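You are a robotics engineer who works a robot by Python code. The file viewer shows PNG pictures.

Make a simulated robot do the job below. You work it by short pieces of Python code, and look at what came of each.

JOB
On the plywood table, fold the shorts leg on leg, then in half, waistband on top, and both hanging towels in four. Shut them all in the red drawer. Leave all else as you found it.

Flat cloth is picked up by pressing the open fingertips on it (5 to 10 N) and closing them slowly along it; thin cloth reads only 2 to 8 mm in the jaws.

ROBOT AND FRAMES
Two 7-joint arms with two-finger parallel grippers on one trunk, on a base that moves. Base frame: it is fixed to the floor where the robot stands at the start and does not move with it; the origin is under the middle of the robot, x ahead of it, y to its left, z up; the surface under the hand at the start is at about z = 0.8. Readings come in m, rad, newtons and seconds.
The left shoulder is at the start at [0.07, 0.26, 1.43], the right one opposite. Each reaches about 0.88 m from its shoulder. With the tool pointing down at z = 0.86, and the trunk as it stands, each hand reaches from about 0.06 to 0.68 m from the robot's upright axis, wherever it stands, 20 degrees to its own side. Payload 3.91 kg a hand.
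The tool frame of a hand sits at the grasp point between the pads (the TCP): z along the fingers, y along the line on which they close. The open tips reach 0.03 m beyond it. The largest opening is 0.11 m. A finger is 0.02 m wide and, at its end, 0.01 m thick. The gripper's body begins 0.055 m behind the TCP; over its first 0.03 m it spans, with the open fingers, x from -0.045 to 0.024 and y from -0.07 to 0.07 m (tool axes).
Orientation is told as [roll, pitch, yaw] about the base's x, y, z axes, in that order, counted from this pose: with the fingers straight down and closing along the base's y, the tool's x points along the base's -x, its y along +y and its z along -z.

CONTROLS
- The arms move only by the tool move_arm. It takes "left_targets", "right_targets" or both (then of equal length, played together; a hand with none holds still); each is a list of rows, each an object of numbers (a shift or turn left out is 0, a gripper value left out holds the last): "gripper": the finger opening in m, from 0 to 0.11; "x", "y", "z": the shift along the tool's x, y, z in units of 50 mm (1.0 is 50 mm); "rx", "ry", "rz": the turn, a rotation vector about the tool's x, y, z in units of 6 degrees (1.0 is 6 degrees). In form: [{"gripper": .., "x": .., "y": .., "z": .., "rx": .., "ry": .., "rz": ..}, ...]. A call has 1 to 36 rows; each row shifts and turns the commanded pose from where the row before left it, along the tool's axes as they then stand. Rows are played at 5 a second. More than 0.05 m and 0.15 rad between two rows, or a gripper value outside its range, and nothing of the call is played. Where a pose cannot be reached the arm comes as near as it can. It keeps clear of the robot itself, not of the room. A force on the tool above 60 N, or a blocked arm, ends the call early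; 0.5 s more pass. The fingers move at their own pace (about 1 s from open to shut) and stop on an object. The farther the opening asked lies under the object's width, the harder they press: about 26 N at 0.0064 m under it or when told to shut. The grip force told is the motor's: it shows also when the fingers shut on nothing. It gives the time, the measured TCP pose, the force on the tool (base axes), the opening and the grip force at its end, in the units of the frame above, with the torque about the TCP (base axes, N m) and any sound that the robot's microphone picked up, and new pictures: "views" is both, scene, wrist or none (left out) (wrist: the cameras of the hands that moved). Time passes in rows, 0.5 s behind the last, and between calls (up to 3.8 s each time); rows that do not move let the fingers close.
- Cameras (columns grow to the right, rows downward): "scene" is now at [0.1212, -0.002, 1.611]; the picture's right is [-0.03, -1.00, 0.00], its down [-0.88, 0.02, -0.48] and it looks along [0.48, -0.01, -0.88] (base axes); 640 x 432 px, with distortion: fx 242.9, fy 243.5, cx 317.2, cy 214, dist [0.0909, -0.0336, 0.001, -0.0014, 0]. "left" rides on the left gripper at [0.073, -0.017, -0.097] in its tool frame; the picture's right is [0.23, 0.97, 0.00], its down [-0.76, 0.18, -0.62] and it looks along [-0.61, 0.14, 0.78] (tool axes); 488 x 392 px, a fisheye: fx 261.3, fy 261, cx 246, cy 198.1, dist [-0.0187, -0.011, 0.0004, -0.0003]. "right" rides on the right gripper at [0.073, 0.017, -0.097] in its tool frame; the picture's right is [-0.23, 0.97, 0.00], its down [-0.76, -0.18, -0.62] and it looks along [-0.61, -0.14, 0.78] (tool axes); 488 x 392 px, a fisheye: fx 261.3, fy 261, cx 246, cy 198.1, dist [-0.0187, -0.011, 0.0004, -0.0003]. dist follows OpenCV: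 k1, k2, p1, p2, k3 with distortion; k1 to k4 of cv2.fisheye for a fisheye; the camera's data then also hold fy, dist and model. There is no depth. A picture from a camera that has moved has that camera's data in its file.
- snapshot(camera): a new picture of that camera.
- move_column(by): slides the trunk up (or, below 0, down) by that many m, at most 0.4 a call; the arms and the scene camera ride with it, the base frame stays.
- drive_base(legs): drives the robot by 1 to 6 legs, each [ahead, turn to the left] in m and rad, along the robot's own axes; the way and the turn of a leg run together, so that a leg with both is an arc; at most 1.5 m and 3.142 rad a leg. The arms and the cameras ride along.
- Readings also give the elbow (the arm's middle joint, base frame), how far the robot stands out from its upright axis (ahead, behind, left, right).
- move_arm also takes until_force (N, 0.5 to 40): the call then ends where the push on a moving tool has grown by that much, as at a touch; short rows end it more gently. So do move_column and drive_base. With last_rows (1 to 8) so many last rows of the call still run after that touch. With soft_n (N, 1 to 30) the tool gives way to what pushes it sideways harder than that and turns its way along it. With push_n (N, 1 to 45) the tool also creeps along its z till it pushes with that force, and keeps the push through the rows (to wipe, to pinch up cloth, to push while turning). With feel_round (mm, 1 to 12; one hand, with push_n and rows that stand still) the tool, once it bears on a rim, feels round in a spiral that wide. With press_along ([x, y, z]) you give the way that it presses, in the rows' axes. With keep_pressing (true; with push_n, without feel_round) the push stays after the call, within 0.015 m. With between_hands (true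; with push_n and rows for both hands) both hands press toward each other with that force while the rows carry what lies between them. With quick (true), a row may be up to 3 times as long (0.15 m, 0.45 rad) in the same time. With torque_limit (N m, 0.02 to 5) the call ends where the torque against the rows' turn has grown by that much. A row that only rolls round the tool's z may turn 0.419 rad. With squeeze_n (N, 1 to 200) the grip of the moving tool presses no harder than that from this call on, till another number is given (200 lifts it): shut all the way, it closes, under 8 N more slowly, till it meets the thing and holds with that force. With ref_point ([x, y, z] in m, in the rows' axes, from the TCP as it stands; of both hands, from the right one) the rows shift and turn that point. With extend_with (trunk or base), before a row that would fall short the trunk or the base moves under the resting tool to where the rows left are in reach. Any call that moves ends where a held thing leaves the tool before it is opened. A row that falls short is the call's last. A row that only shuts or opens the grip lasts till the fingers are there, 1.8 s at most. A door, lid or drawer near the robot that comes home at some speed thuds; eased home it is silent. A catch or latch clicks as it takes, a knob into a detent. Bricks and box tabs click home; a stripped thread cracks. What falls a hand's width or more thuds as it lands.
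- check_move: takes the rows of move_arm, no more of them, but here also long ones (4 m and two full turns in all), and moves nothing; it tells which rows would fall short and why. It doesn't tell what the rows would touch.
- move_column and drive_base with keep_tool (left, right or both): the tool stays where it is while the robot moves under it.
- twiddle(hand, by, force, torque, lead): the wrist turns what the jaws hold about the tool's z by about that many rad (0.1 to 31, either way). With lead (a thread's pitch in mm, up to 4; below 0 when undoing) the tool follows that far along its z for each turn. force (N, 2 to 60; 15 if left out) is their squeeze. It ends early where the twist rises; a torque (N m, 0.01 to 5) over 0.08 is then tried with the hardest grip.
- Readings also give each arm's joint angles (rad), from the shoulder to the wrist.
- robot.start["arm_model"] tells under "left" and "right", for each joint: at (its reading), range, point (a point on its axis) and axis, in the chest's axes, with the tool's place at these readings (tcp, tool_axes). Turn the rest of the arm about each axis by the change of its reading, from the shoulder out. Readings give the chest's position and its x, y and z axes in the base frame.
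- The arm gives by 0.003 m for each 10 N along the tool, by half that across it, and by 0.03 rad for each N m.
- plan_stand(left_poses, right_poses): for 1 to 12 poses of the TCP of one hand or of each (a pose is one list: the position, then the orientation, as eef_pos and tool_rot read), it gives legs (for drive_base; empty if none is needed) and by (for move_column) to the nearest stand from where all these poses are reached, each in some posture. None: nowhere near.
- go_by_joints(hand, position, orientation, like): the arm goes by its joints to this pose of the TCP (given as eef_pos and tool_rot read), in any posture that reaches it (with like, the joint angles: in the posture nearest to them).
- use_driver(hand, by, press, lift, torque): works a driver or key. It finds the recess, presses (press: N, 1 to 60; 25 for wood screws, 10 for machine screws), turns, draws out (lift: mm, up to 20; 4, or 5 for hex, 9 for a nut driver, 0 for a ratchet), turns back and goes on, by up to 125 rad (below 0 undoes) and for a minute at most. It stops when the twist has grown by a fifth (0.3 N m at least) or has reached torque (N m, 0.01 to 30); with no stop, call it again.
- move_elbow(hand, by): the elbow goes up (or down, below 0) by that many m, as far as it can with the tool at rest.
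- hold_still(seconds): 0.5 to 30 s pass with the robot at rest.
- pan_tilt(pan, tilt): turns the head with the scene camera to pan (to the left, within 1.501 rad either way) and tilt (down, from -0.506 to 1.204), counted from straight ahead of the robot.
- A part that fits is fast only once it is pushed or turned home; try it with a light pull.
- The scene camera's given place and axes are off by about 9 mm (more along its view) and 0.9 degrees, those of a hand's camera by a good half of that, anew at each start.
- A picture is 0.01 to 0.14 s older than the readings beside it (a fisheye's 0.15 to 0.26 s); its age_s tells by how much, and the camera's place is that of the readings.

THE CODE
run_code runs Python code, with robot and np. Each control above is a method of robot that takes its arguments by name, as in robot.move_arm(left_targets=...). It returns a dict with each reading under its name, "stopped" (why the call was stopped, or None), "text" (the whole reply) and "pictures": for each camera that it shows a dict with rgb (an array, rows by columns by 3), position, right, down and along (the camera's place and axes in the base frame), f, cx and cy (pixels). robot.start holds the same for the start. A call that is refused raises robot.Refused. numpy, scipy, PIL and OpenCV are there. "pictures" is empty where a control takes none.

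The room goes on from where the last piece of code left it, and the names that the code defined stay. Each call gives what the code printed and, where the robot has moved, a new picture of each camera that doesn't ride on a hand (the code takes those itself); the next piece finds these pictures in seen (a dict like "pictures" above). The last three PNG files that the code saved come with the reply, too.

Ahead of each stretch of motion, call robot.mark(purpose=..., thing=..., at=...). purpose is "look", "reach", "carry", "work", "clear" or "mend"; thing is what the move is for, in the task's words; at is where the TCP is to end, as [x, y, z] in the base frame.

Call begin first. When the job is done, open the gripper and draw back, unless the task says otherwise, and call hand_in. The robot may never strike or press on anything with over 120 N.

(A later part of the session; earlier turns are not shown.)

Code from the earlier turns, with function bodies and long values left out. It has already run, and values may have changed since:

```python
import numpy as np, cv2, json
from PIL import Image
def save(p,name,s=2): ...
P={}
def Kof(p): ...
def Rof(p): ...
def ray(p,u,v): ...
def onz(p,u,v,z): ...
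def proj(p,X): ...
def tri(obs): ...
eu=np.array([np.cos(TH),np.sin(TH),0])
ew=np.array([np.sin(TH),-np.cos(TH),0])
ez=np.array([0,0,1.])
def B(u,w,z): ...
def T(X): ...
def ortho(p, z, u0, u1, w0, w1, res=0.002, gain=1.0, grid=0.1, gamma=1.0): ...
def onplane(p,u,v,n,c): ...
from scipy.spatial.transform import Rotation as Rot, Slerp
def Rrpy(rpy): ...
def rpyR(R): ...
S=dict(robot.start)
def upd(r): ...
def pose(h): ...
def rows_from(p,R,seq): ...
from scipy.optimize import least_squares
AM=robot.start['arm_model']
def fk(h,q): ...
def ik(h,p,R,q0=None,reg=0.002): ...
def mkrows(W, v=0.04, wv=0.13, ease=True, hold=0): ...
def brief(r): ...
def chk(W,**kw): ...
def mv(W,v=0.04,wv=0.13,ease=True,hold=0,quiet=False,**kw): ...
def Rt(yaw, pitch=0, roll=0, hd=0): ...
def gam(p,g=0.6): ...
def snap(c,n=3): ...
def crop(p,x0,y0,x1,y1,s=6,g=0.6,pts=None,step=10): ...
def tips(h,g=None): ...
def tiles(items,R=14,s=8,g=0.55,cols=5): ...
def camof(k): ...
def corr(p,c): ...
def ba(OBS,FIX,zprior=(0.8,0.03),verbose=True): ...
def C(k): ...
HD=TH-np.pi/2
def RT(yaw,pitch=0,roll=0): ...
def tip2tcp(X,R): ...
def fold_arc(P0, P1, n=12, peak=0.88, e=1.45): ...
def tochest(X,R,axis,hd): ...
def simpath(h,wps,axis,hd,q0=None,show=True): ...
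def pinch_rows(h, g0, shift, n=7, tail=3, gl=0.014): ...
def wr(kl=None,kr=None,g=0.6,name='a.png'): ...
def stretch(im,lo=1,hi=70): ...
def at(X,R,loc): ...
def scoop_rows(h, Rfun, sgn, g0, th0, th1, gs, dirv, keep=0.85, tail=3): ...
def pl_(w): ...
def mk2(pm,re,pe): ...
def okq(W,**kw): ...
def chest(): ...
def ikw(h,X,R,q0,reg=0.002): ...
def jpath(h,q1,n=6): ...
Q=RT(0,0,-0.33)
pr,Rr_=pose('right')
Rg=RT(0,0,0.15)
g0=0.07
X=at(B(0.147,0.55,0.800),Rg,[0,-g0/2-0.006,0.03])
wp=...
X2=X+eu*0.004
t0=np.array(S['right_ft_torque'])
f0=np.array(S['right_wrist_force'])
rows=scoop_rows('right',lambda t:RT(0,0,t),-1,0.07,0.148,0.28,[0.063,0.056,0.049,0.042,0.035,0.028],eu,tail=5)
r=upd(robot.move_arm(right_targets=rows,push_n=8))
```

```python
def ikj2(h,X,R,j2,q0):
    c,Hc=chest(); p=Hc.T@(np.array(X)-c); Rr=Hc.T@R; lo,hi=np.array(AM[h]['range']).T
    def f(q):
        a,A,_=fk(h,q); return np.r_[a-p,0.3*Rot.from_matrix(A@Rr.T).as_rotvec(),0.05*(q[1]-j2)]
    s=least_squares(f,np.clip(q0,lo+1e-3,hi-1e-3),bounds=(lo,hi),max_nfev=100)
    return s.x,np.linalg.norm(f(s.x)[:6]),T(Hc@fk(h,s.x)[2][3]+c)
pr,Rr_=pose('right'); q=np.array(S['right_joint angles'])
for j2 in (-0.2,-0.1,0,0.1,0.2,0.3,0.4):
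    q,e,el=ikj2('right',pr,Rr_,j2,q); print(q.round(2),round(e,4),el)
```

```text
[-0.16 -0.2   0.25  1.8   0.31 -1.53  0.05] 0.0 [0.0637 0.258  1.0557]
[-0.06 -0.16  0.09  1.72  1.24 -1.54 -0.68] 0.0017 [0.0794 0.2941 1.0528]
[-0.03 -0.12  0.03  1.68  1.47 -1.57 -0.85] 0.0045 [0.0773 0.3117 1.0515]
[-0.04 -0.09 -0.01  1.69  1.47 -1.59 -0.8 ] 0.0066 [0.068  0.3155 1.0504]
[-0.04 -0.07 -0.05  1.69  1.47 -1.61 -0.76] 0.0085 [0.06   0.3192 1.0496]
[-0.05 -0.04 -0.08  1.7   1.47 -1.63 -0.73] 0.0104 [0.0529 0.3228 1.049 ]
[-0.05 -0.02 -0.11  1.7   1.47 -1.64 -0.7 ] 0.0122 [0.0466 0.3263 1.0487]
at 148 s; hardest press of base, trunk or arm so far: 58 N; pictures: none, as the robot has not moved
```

```python
cst,Hc=chest(); hd=S['robot x, y, heading'][2]
for dz in (0,-0.06,-0.1):
  for pit in (0,-0.1):
    print(dz,pit)
    q=np.array(S['right_joint angles']); out=[]
    seq=[(pr,RT(0,pit*f,0.147),cst+ez*dz*f) for f in np.linspace(0,1,6)]+[(pr+eu*0.02*f,RT(0,pit,0.147+0.11*f),cst+ez*dz) for f in np.linspace(0,1,5)[1:]]
    for i,(X_,R_,c_) in enumerate(seq):
        q,e=ik('right',Hc.T@(X_-c_),Hc.T@R_,q)
        if i in(5,9): print('  ',q.round(2),round(e,4))
    q5=None
    for R_,X_ in ((RT(0,pit,0.147),pr),(RT(0,pit,0.26),pr+eu*0.02)):
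        qq,e,el=ikj2('right',X_-ez*dz,R_,-0.05,np.array([-0.1,-0.05,0,2,0.6,-1.8,-0.3])); print('   j2=-0.05:',qq.round(2),round(e,4))
```

```text
0 0
   [-0.17 -0.2   0.28  1.8   0.22 -1.53  0.13] 0.0
   [-0.1  -0.36  0.49  1.79  0.15 -1.5  -0.03] 0.0
   j2=-0.05: [-0.03 -0.14  0.05  1.68  1.46 -1.56 -0.86] 0.0033
   j2=-0.05: [ 0.01 -0.3   0.31  1.71  1.22 -1.52 -0.89] 0.0065
0 -0.1
   [-0.22 -0.19  0.21  1.83  0.25 -1.42  0.16] 0.0
   [-0.15 -0.38  0.47  1.82  0.09 -1.38  0.03] 0.0
   j2=-0.05: [-0.21 -0.05  0.3   1.81 -0.74 -1.4   1.11] 0.0
   j2=-0.05: [-0.18 -0.05  0.34  1.77 -0.94 -1.29  1.27] 0.0
-0.06 0
   [-0.18 -0.14  0.19  1.99  0.23 -1.73  0.23] 0.0
   [-0.14 -0.28  0.33  1.98  0.25 -1.69  0.04] 0.0
   j2=-0.05: [-0.19 -0.05  0.05  1.99  0.51 -1.73  0.1 ] 0.0
   j2=-0.05: [-0.12 -0.05 -0.04  1.94  1.06 -1.74 -0.34] 0.0
-0.06 -0.1
   [-0.24 -0.09  0.1   2.03  0.25 -1.62  0.3 ] 0.0
   [-0.19 -0.29  0.29  2.01  0.24 -1.57  0.07] 0.0
   j2=-0.05: [-0.24 -0.05  0.03  2.02  0.41 -1.62  0.22] 0.0
   j2=-0.05: [-0.13 -0.05 -0.11  1.96  1.31 -1.63 -0.52] 0.0
-0.1 0
   [-0.17 -0.1   0.15  2.11  0.21 -1.86  0.29] 0.0
   [-0.14 -0.22  0.24  2.1   0.27 -1.81  0.12] 0.0
   j2=-0.05: [-0.18 -0.05  0.09  2.11  0.32 -1.86  0.26] 0.0
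   j2=-0.05: [-0.15 -0.05  0.01  2.09  0.67 -1.83 -0.  ] 0.0
-0.1 -0.1
   [-0.23 -0.05  0.07  2.14  0.21 -1.75  0.38] 0.0
   [-0.2  -0.2   0.18  2.13  0.27 -1.7   0.17] 0.0
   j2=-0.05: [-0.23 -0.05  0.07  2.14  0.21 -1.75  0.39] 0.0
   j2=-0.05: [-0.2  -0.05 -0.02  2.12  0.65 -1.71  0.05] 0.0
at 148 s; hardest press of base, trunk or arm so far: 58 N; pictures: none, as the robot has not moved
```

```python
robot.mark(purpose="mend",thing="shorts",at=pr.tolist())
r=upd(robot.move_column(by=-0.10,keep_tool='right')); brief(r)
print(T(tips('right'))[[0,2,4,6]])
```

```text
stopped: None
left T [ 0.5172 -0.2215  0.6454] rpy [0.799, 0.01, -2.409] F [0.4, 0.3, 3.4] open 0.0278 grip 0.0 elbowT [ 0.4579 -0.2809  1.078 ] q [-0.799, 0.546, -0.257, 0.791, -0.101, 0.925, -1.489]
right T [0.1858 0.5503 0.8392] rpy [0.147, -0.003, -0.99] F [0.0, 0.7, -0.3] open 0.0632 grip 0.3 elbowT [0.0322 0.2773 0.951 ] q [-0.176, -0.093, 0.143, 2.112, 0.22, -1.859, 0.29]
base [0.2163, 0.0109, -0.33] chest [0.1916 0.1091 1.3274] t 149.8
  + the right upper arm leant on something, up to 14 N : 
  + hardest press of base, trunk or arm so far : 58 N
  + stops so far : 1
[[0.159  0.5605 0.8049]
 [0.1491 0.5605 0.8035]
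 [0.2215 0.5602 0.8142]
 [0.2314 0.5601 0.8156]]
at 150 s; hardest press of base, trunk or arm so far: 58 N; pictures: scene
```

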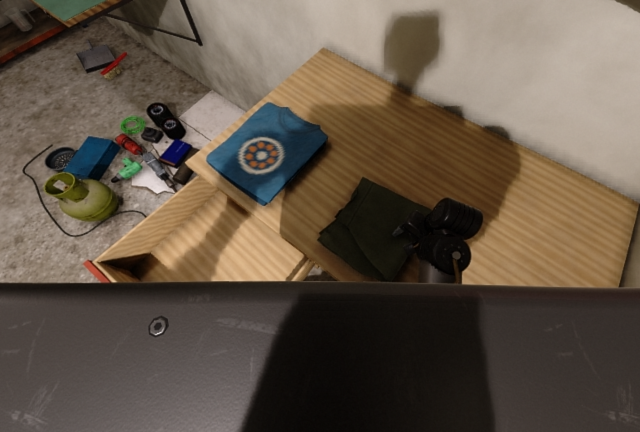

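```python
def simrows(h,rows,show=False):
    p,R=pose(h); q=np.array(S[h+'_joint angles']); qs=[];els=[];es=[]; c,Hc=chest()
    for r_ in rows:
        p=p+R@np.array([r_.get(k,0) for k in 'xyz'])*0.05; R=R@Rot.from_rotvec(np.radians(6)*np.array([r_.get(k,0) for k in('rx','ry','rz')])).as_matrix()
        q,e=ikw(h,p,R,q); qs.append(q); es.append(e); els.append(T(Hc@fk(h,q)[2][3]+c))
    qs=np.array(qs);els=np.array(els)
    print(h,'sim: minJ2',qs[:,1].min().round(2),'J5',qs[:,4].min().round(2),qs[:,4].max().round(2),'J6',qs[:,5].min().round(2),qs[:,5].max().round(2),'err',round(max(es),4),'elbow u',els[:,0].min().round(2),els[:,0].max().round(2),'zmin',els[:,2].min().round(2))
    return qs,els
r=upd(robot.move_arm(right_targets=[{}]*4,push_n=8)); print(r['stopped'],S['right_wrist_force'],S['right_ft_torque'],S['right_joint angles']); print(T(tips('right'))[[0,2,4,6]])
rows=scoop_rows('right',lambda t:RT(0,0,t),-1,0.063,0.147,0.185,[0.056,0.049,0.042,0.035,0.028],eu,tail=5)
qs,_=simrows('right',rows)
if r['stopped'] is None and qs[:,1].min()>-0.155:
    r=upd(robot.move_arm(right_targets=rows,push_n=8)); brief(r)
    P['r19']=snap('right',4); Image.fromarray(crop(C('r19'),60,0,460,280,3,g=0.5,step=20)).save('a.png')
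```

```text
None [-0.7, 1.0, 8.2] [-0.07, 0.16, -0.07] [-0.176, -0.089, 0.134, 2.1, 0.218, -1.848, 0.3]
[[0.1599 0.5602 0.8016]
 [0.15   0.5603 0.8002]
 [0.2222 0.5599 0.8104]
 [0.2321 0.5598 0.8119]]
right sim: minJ2 -0.13 J5 0.22 0.23 J6 -1.84 -1.82 err 0.0 elbow u 0.03 0.04 zmin 0.95
stopped: None
left T [ 0.5165 -0.2213  0.6446] rpy [0.799, 0.01, -2.409] F [0.6, 0.3, 3.4] open 0.0278 grip 0.1 elbowT [ 0.4573 -0.2801  1.077 ] q [-0.798, 0.545, -0.258, 0.787, -0.101, 0.927, -1.491]
right T [0.1986 0.5498 0.8369] rpy [0.192, -0.007, -0.991] F [1.7, 2.1, 7.3] open 0.013 grip 26.3 elbowT [0.0474 0.2704 0.952 ] q [-0.164, -0.14, 0.166, 2.098, 0.241, -1.826, 0.237]
base [0.2163, 0.0109, -0.33] chest [0.1919 0.1085 1.3274] t 153.8
  + left_mean force : [0.64, 0.27, 3.41]
  + right_mean force : [1.31, 1.22, 9.1]
  + right joints allow a turn about the tool's z of : [2.967, 0.0]
  + hardest press of base, trunk or arm so far : 58 N
  + stops so far : 1
at 154 s; hardest press of base, trunk or arm so far: 58 N; pictures: scene, a.png
```

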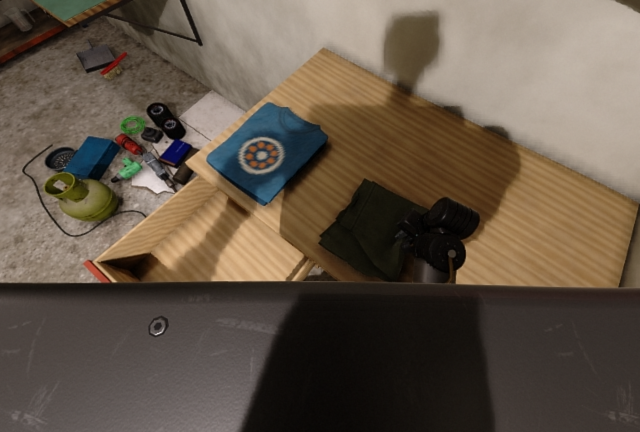

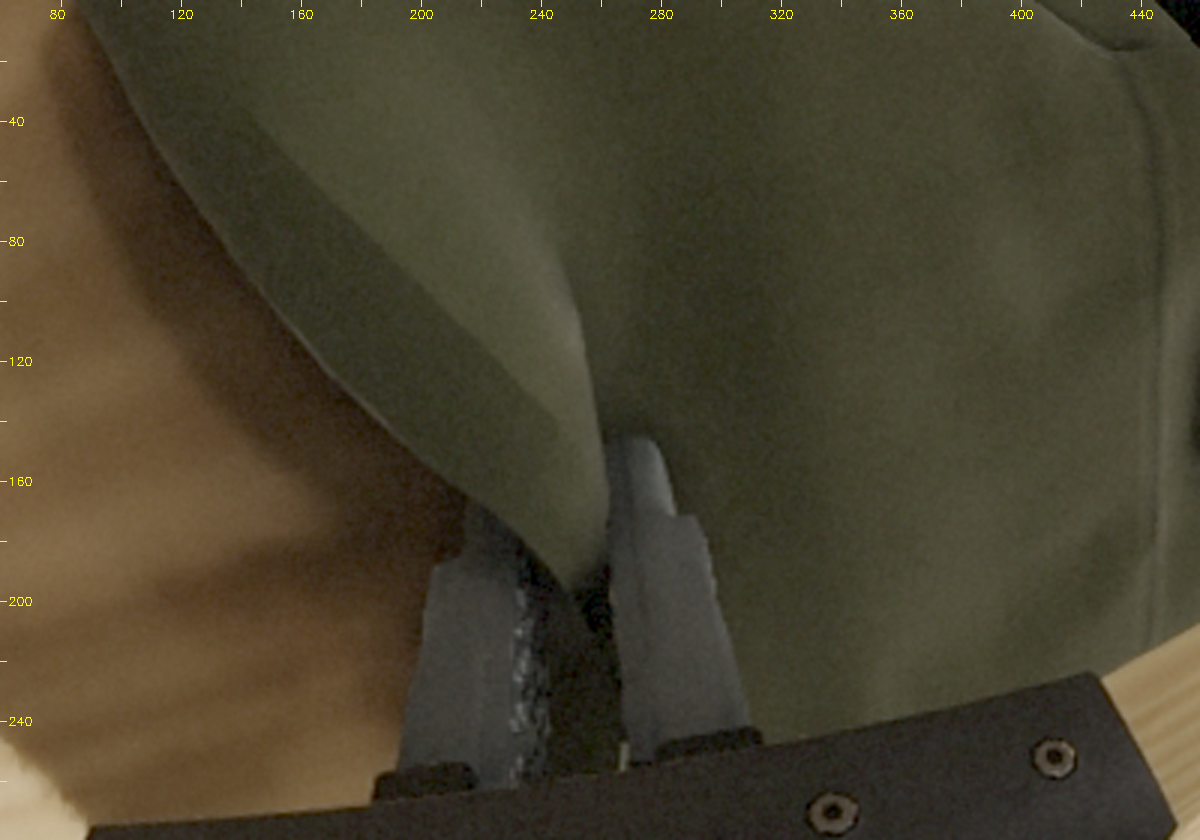

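```python
def Rq(yaw,lean,pitch=0): return Rt(0,pitch,lean,HD+yaw)
def tw(X,R,g=None): return (tip2tcp(X,R),R,g)
good=None
for y1,l1 in ((-0.45,0.65),(-0.55,0.65),(-0.55,0.55),(-0.6,0.75)):
    wp=[tw(B(0.235,0.55,0.865),Rq(y1*0.2,0.17),0.0),tw(B(0.32,0.555,0.925),Rq(y1*0.7,l1*0.6),0.0),tw(B(0.42,0.56,0.972),Rq(y1,l1),0.0)]
    ok,t=okq({'right':wp},v=0.03); print(y1,l1,t[:140]); qs,_=simrows('right',mkrows({'right':wp},v=0.03)['right_targets'])
    if ok and qs[:,1].min()>-0.17: good=wp; break
if good:
    robot.mark(purpose="carry",thing="shorts",at=B(0.62,0.17,0.67).tolist())
    r=mv({'right':good},v=0.03)
    r=upd(robot.move_column(by=0.10)); brief(r)
    P['s21']=snap('scene',4); Image.fromarray(crop(P['s21'],240,130,440,290,5,g=0.5)).save('a.png')
    P['l17']=snap('left',4); Image.fromarray(crop(P['l17'],320,130,488,300,6,g=0.45)).save('b.png')
```

```text
-0.45 0.65 every row is in reach
right sim: minJ2 -0.22 J5 -0.01 0.23 J6 -2.01 -1.69 err 0.0009 elbow u 0.04 0.13 zmin 0.95
-0.55 0.65 every row is in reach
right sim: minJ2 -0.13 J5 -0.02 0.23 J6 -2.01 -1.68 err 0.0001 elbow u 0.04 0.1 zmin 0.95
stopped: None
left T [ 0.5165 -0.221   0.645 ] rpy [0.799, 0.01, -2.409] F [0.7, 0.3, 3.5] open 0.0278 grip 0.0 elbowT [ 0.4573 -0.2801  1.077 ] q [-0.798, 0.545, -0.258, 0.789, -0.101, 0.927, -1.491]
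right T [0.4046 0.5511 0.9912] rpy [0.642, -0.002, -1.538] F [-0.3, 0.5, -2.2] open 0.0114 grip 23.0 elbowT [0.0926 0.3678 0.956 ] q [0.117, -0.031, -0.377, 2.199, 0.023, -1.677, 1.566]
base [0.2164, 0.0109, -0.33] chest [0.1916 0.1093 1.3275] t 156.5
  + right joints allow a turn about the tool's z of : [1.571, -1.92]
  + hardest press of base, trunk or arm so far : 58 N
  + stops so far : 1
stopped: None
left T [ 0.5167 -0.2207  0.7441] rpy [0.799, 0.01, -2.409] F [0.6, 0.3, 3.3] open 0.0278 grip 0.1 elbowT [ 0.4568 -0.2793  1.176 ] q [-0.791, 0.541, -0.255, 0.777, -0.112, 0.932, -1.499]
right T [0.4046 0.5521 1.0899] rpy [0.639, -0.002, -1.538] F [-0.4, 0.7, -2.6] open 0.0114 grip 23.3 elbowT [0.0926 0.3678 1.056 ] q [0.117, -0.03, -0.377, 2.196, 0.033, -1.674, 1.557]
base [0.2163, 0.0109, -0.33] chest [0.1919 0.1096 1.4278] t 158.4
  + hardest press of base, trunk or arm so far : 58 N
  + stops so far : 1
at 160 s; hardest press of base, trunk or arm so far: 58 N; pictures: scene, a.png, b.png
```

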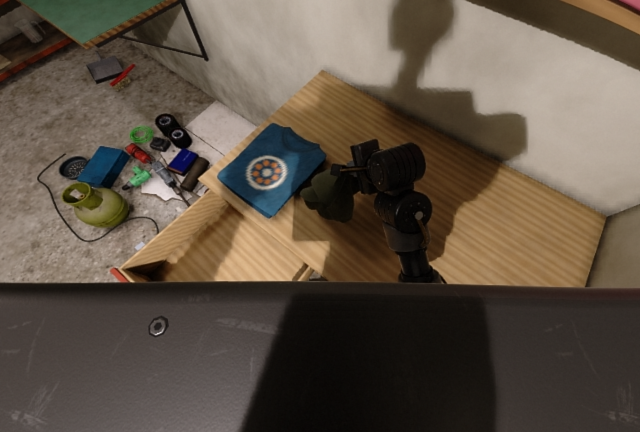

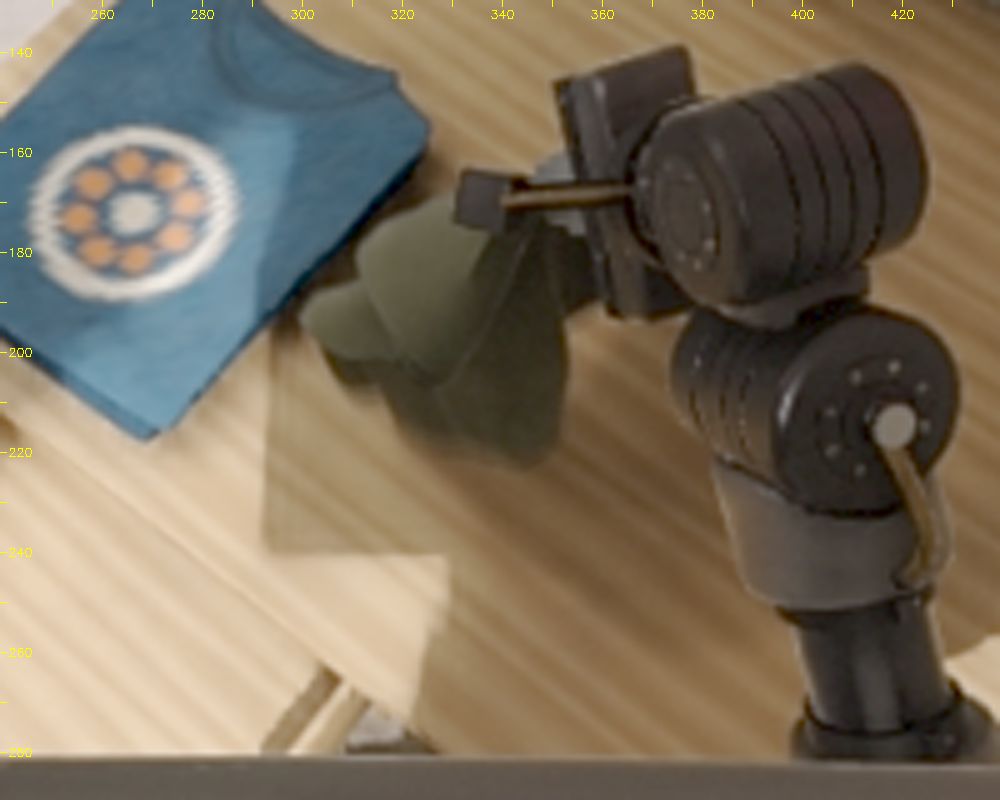

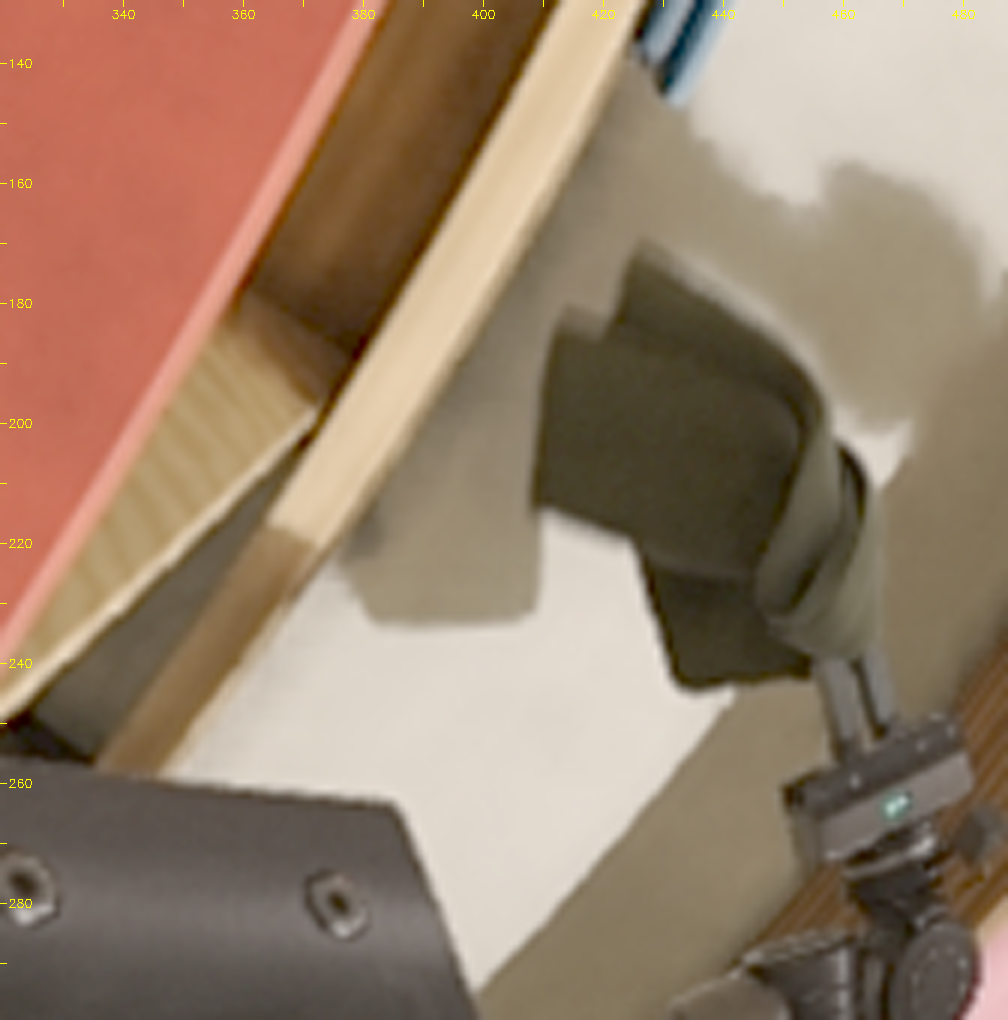

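```python
print(T(onplane(C('l17'),408.5,213.5,ew,0.45)),T(onplane(C('l17'),412,183,ew,0.5)))
r=upd(robot.drive_base(legs=[[0,0.9]])); brief(r)
P['s22']=snap('scene',4); Image.fromarray(crop(P['s22'],200,110,460,290,4,g=0.5)).save('a.png')
wr('l18','r20',g=0.5,name='b.png')
```

```text
[0.3873 0.45   0.8692] [0.4591 0.5    0.8308]
stopped: None
left T [ 0.1285 -0.3503  0.7451] rpy [0.799, 0.01, -1.494] F [0.0, 0.6, 3.2] open 0.0278 grip 0.0 elbowT [ 0.0458 -0.3387  1.177 ] q [-0.794, 0.543, -0.253, 0.782, -0.112, 0.93, -1.497]
right T [0.6711 0.2112 1.0901] rpy [0.64, 0.002, -0.627] F [-0.5, 0.0, -2.9] open 0.0112 grip 22.4 elbowT [0.3345 0.346  1.056 ] q [0.115, -0.028, -0.38, 2.199, 0.033, -1.674, 1.564]
base [0.2203, 0.0117, 0.582] chest [0.1917 0.1093 1.4277] t 165.2
  + hardest press of base, trunk or arm so far : 58 N
  + stops so far : 1
at 167 s; hardest press of base, trunk or arm so far: 58 N; pictures: scene, a.png, b.png
```

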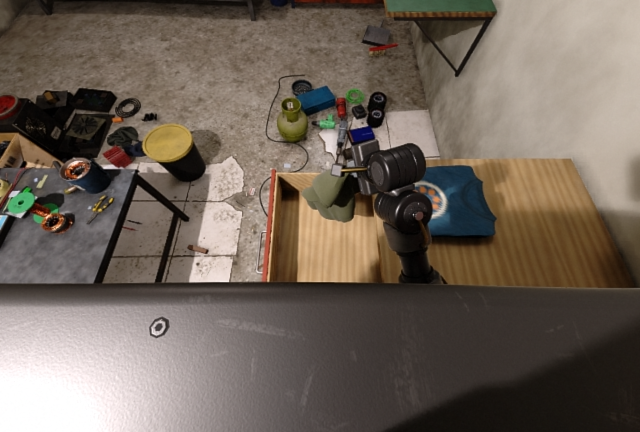

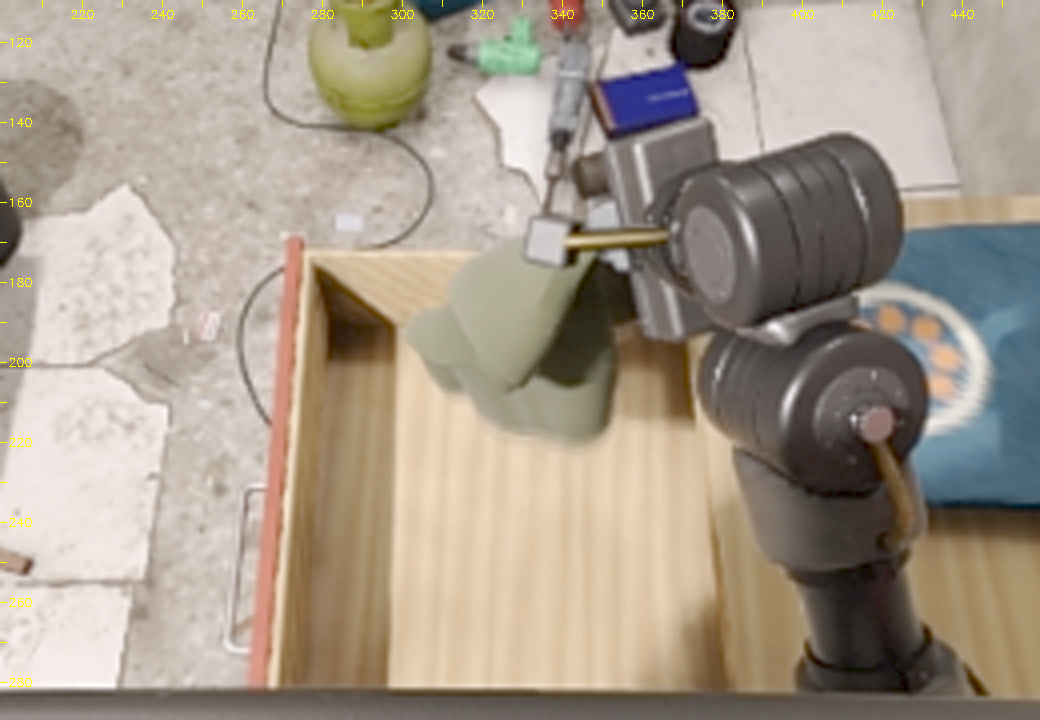

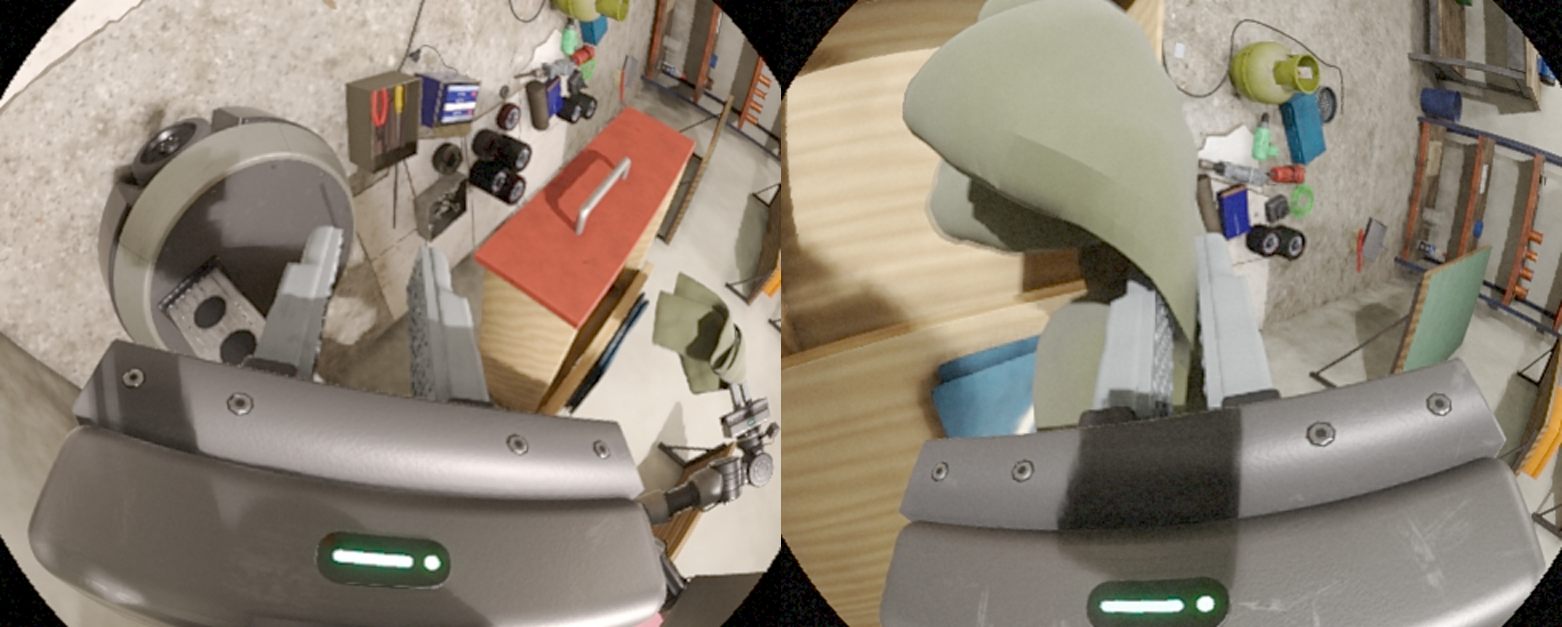

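```python
good=None
for ln in (0.25,0.35,0.45):
    wp=[tw(B(0.765,0.175,1.035),Rq(0.0,ln),0.0)]
    ok,t=okq({'right':wp},v=0.02,wv=0.08); print(ln,t[:140]); qs,_=simrows('right',mkrows({'right':wp},v=0.02,wv=0.08)['right_targets'])
    if ok and qs[:,1].min()>-0.17: good=wp; break
if good:
    r=mv({'right':good},v=0.02,wv=0.08,quiet=True); print(r['stopped'])
    r=upd(robot.move_column(by=-0.15)); brief(r)
    P['s23']=snap('scene',4); Image.fromarray(crop(P['s23'],200,80,460,290,4,g=0.5)).save('a.png')
    wr('l19','r21',g=0.5,name='b.png')
```

```text
0.25 every row is in reach
right sim: minJ2 -0.1 J5 0.03 0.09 J6 -1.9 -1.7 err 0.0 elbow u 0.35 0.47 zmin 1.06
None
stopped: None
left T [ 0.1287 -0.3502  0.5953] rpy [0.799, 0.011, -1.496] F [-0.1, 0.4, 3.2] open 0.0278 grip 0.0 elbowT [ 0.0456 -0.34    1.027 ] q [-0.798, 0.546, -0.271, 0.789, -0.079, 0.929, -1.471]
right T [0.7572 0.1751 0.9151] rpy [0.257, -0.003, -0.993] F [-0.3, 0.2, -2.6] open 0.0109 grip 21.3 elbowT [0.4676 0.3156 0.962 ] q [0.503, -0.099, -0.483, 1.635, 0.073, -1.902, 1.997]
base [0.2203, 0.0117, 0.582] chest [0.1916 0.1092 1.2776] t 173.3
  + hardest press of base, trunk or arm so far : 58 N
  + stops so far : 1
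at 175 s; hardest press of base, trunk or arm so far: 58 N; pictures: scene, a.png, b.png
```

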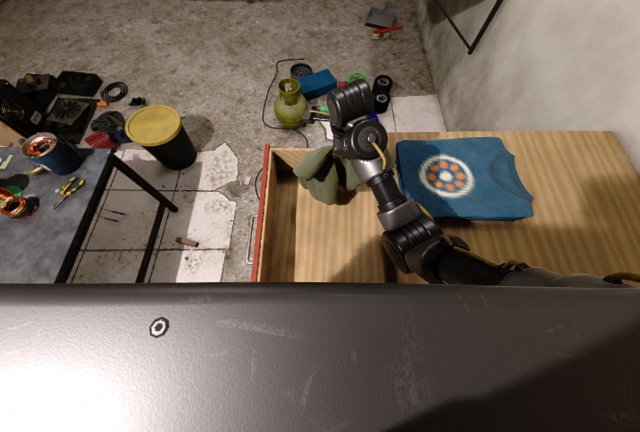

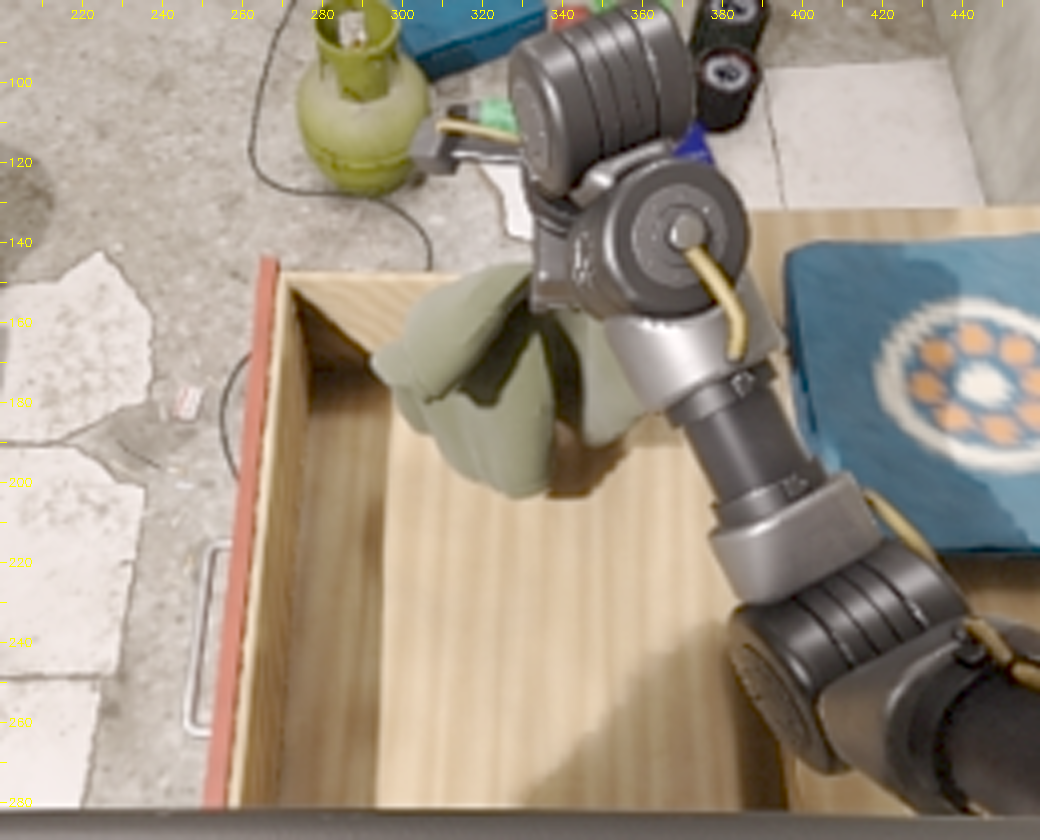

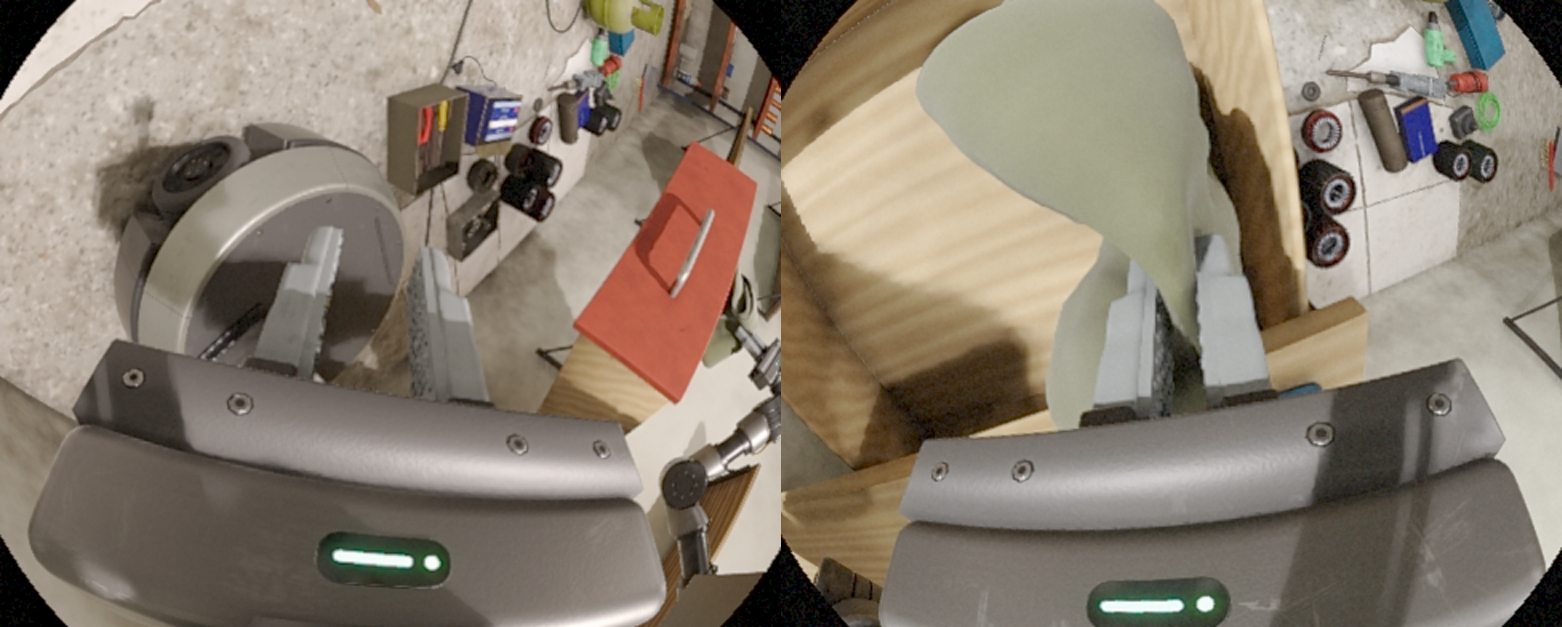

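```python
wp1=[tw(B(0.782,0.172,0.868),Rq(0.0,0.3),0.0),tw(B(0.755,0.17,0.842),Rq(0.0,0.35),0.0),tw(B(0.70,0.17,0.805),Rq(0.0,0.42),0.0),tw(B(0.65,0.17,0.765),Rq(0.0,0.5),0.0)]
wp2=[tw(B(0.60,0.17,0.715),Rq(0.0,0.5),0.0),tw(B(0.565,0.17,0.665),Rq(0.0,0.5),0.0)]
ok,t=okq({'right':wp1+wp2},v=0.02); print(t); qs,_=simrows('right',mkrows({'right':wp1+wp2},v=0.02)['right_targets'])
if ok:
    r=mv({'right':wp1},v=0.02)
    P['s24']=snap('scene',4); Image.fromarray(crop(P['s24'],240,120,440,290,5,g=0.5)).save('a.png')
    wr(None,'r22',g=0.5,name='b.png')
```

```text
every row is in reach
right sim: minJ2 -0.1 J5 0.07 0.42 J6 -1.85 -1.34 err 0.0 elbow u 0.4 0.47 zmin 0.93
stopped: None
left T [ 0.1288 -0.3502  0.5948] rpy [0.799, 0.011, -1.496] F [0.0, 0.4, 3.2] open 0.0278 grip 0.1 elbowT [ 0.0464 -0.3395  1.027 ] q [-0.796, 0.546, -0.272, 0.785, -0.079, 0.929, -1.473]
right T [0.6349 0.1697 0.7914] rpy [0.496, 0.0, -0.995] F [-0.2, 0.3, -1.6] open 0.0107 grip 21.0 elbowT [0.4073 0.4469 0.935 ] q [0.365, 0.283, -1.159, 1.836, 0.227, -1.525, 2.525]
base [0.2203, 0.0117, 0.582] chest [0.1915 0.109  1.2776] t 177.5
  + right joints allow a turn about the tool's z of : [1.571, -6.283]
  + hardest press of base, trunk or arm so far : 58 N
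  + stops so far : 1
at 179 s; hardest press of base, trunk or arm so far: 58 N; pictures: scene, a.png, b.png
```

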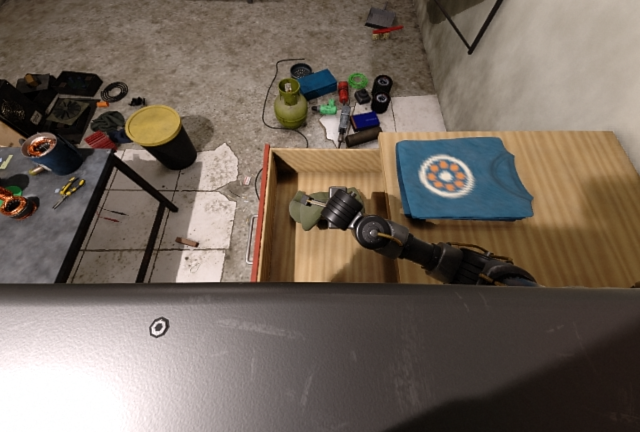

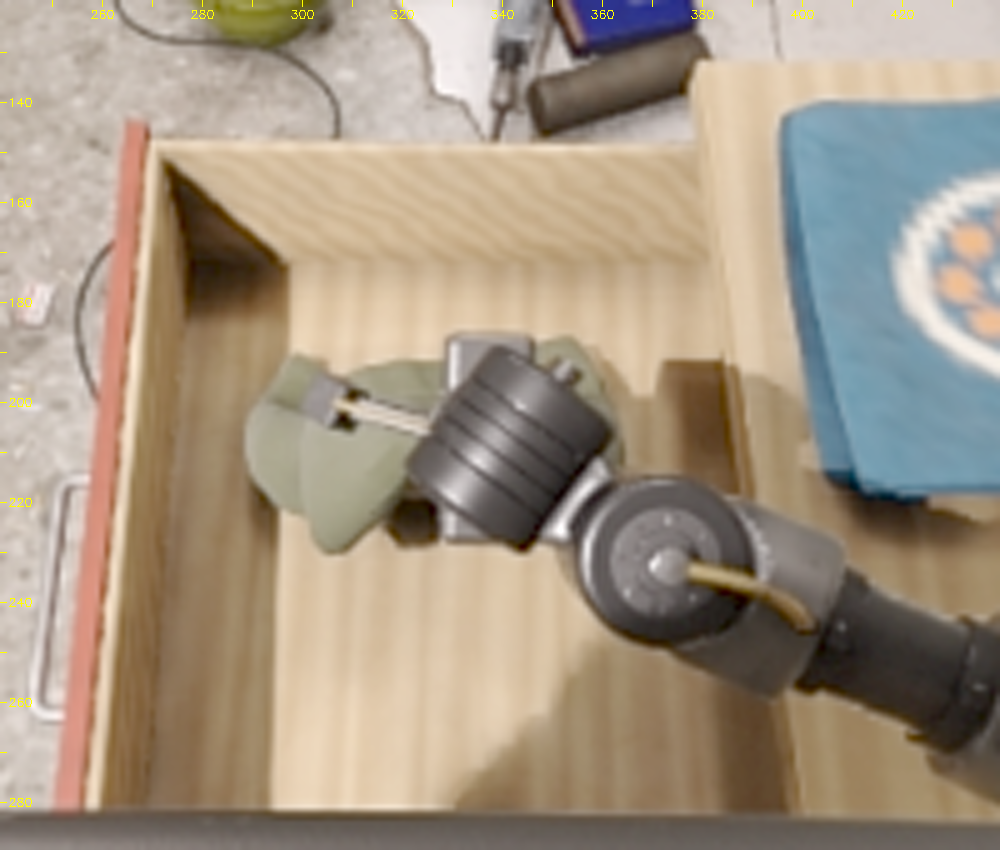

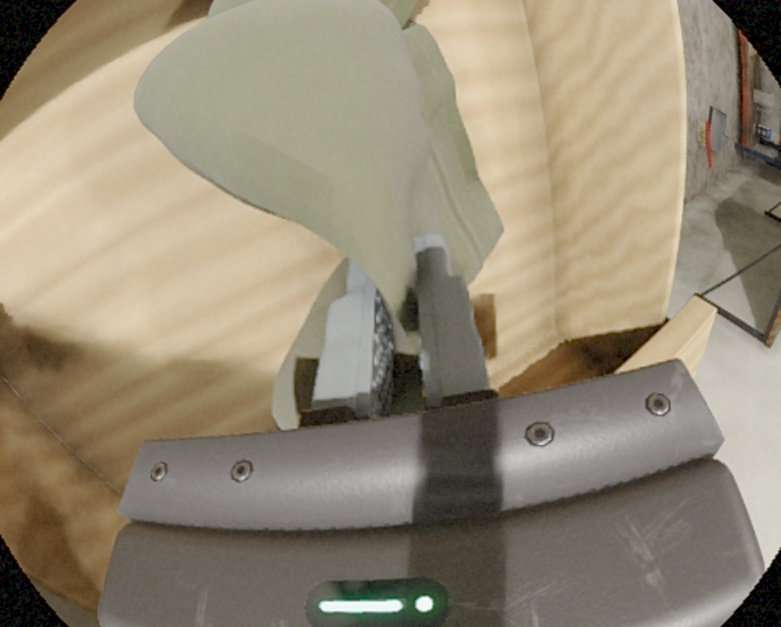

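```python
wp2=[tw(B(0.605,0.17,0.715),Rq(0.0,0.5),0.0),tw(B(0.572,0.17,0.662),Rq(0.0,0.5),0.0)]
qs,els=simrows('right',mkrows({'right':wp2},v=0.02)['right_targets']); c,Hc=chest(); print(T((Hc@fk('right',qs[-1])[2].T).T+c))
if chk({'right':wp2},v=0.02):
    r=mv({'right':wp2},v=0.02)
    P['s25']=snap('scene',4); Image.fromarray(crop(P['s25'],240,120,440,290,5,g=0.5)).save('a.png')
    wr(None,'r23',g=0.5,name='b.png')
```

```text
right sim: minJ2 0.29 J5 0.24 0.42 J6 -1.51 -1.32 err 0.0 elbow u 0.41 0.41 zmin 0.94
[[0.2623 0.2963 1.2777]
 [0.2627 0.3687 1.2777]
 [0.306  0.4045 1.1791]
 [0.4096 0.4587 0.9394]
 [0.4338 0.2402 0.8589]
 [0.4667 0.17   0.8551]
 [0.4929 0.17   0.8068]]
8 rows: every row is in reach
stopped: None
left T [ 0.1288 -0.3502  0.5948] rpy [0.799, 0.011, -1.496] F [0.0, 0.5, 3.3] open 0.0278 grip 0.0 elbowT [ 0.0464 -0.3395  1.027 ] q [-0.794, 0.546, -0.272, 0.784, -0.079, 0.93, -1.473]
right T [0.5571 0.1694 0.6889] rpy [0.497, 0.002, -0.995] F [-0.4, 0.7, -0.4] open 0.0107 grip 21.3 elbowT [0.3913 0.4532 0.931 ] q [0.351, 0.305, -1.553, 1.651, 0.56, -1.306, 2.585]
base [0.2203, 0.0117, 0.582] chest [0.1915 0.1091 1.2778] t 181.0
  + right joints allow a turn about the tool's z of : [1.571, -6.283]
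  + hardest press of base, trunk or arm so far : 58 N
  + stops so far : 1
at 182 s; hardest press of base, trunk or arm so far: 58 N; pictures: scene, a.png, b.png
```

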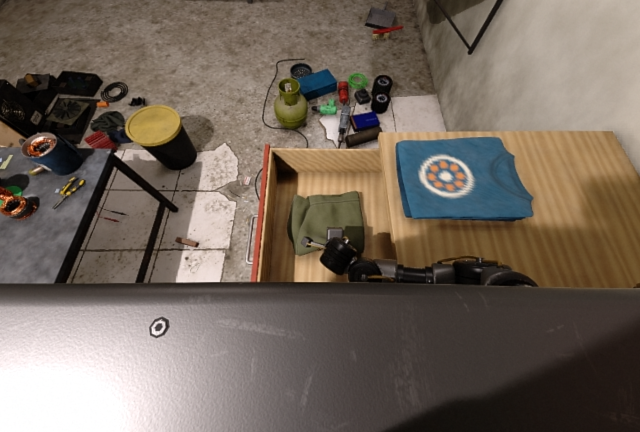

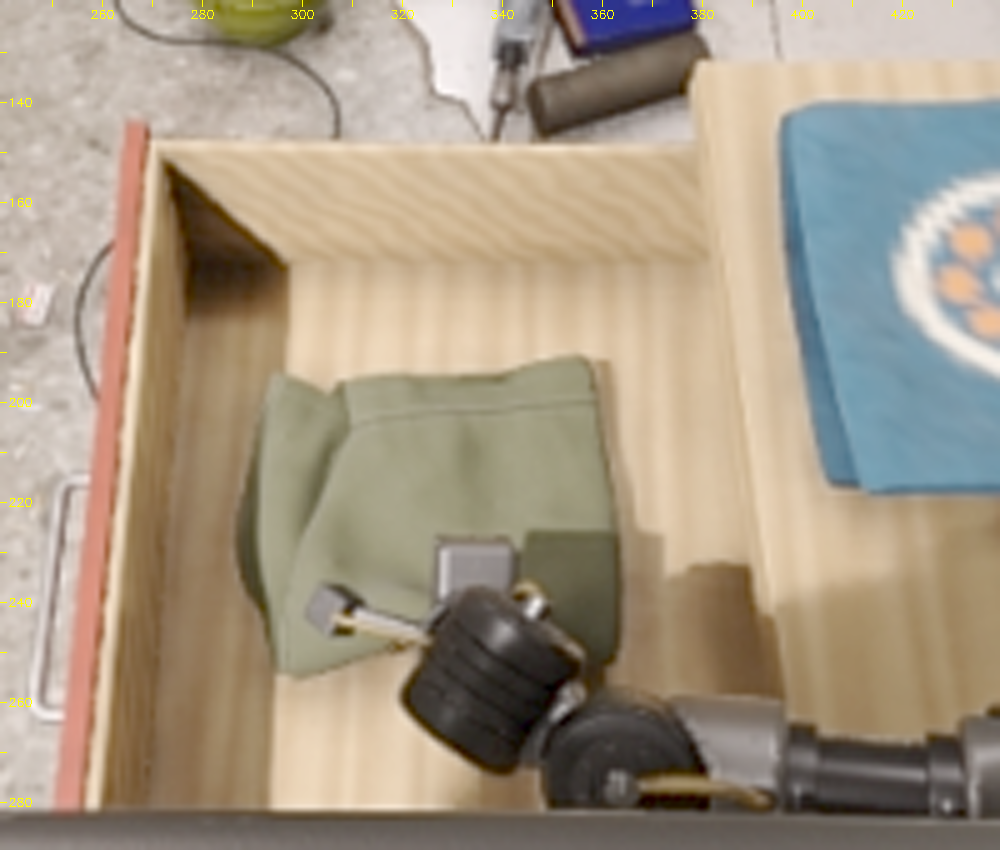

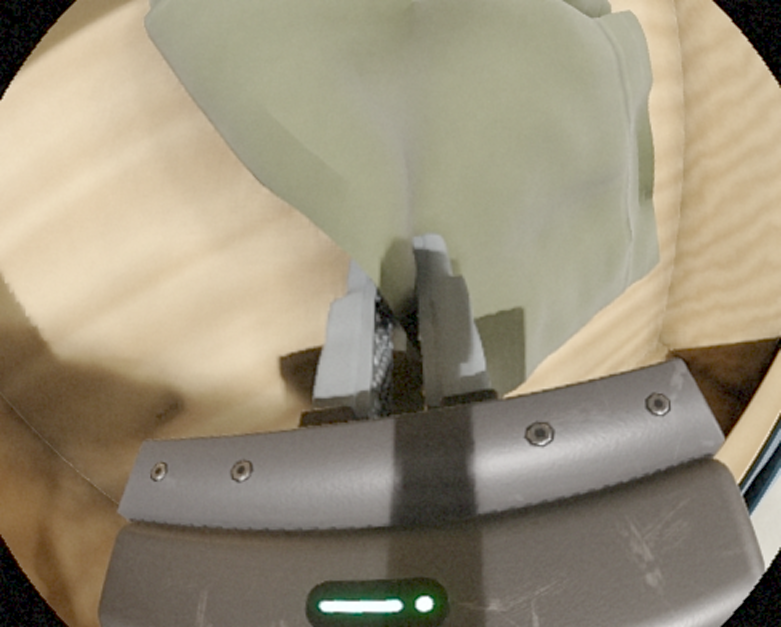

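```python
robot.mark(purpose="clear",thing="shorts",at=B(0.5,0.25,0.9).tolist())
r=mv({'right':[tw(B(0.57,0.17,0.648),Rq(0.0,0.5),0.0)]},v=0.015,quiet=True); print(r['stopped'],S['right_wrist_force'])
r=upd(robot.move_arm(right_targets=[dict(gripper=0.04),{}]))
wp=[tw(B(0.55,0.17,0.675),Rq(0.0,0.5),0.04),tw(B(0.535,0.18,0.73),Rq(0.0,0.45),0.05),tw(B(0.55,0.25,0.83),Rq(-0.1,0.35),0.05)]
qs,els=simrows('right',mkrows({'right':wp},v=0.03)['right_targets'])
if chk({'right':wp},v=0.03):
    r=mv({'right':wp},v=0.03)
    P['s26']=snap('scene',6); Image.fromarray(crop(P['s26'],250,160,400,280,7,g=0.6)).save('a.png')
    wr(None,'r24',g=0.7,name='b.png')
    Image.fromarray(ortho(C('s26'),0.64,0.4,0.9,-0.08,0.38,0.0006,gamma=0.7,grid=0.05)).save('c.png')
```

```text
None [-0.5, 0.1, 0.5]
right sim: minJ2 0.3 J5 0.62 0.85 J6 -1.88 -1.3 err 0.0 elbow u 0.39 0.46 zmin 0.93
9 rows: every row is in reach
stopped: None
left T [ 0.1287 -0.3501  0.5948] rpy [0.799, 0.011, -1.496] F [0.2, 0.3, 3.3] open 0.0278 grip 0.1 elbowT [ 0.0464 -0.3395  1.027 ] q [-0.794, 0.546, -0.272, 0.784, -0.079, 0.93, -1.473]
right T [0.5404 0.2483 0.8591] rpy [0.344, 0.002, -1.093] F [-0.9, 0.1, -0.2] open 0.0497 grip 0.0 elbowT [0.466  0.5292 1.    ] q [0.641, 0.52, -1.686, 2.292, 0.876, -1.887, 2.484]
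base [0.2203, 0.0117, 0.582] chest [0.1913 0.1091 1.2779] t 186.4
  + right joints allow a turn about the tool's z of : [0.524, -2.269]
  + hardest press of base, trunk or arm so far : 58 N
  + stops so far : 1
at 186 s; hardest press of base, trunk or arm so far: 58 N; pictures: scene, a.png, b.png, c.png
```

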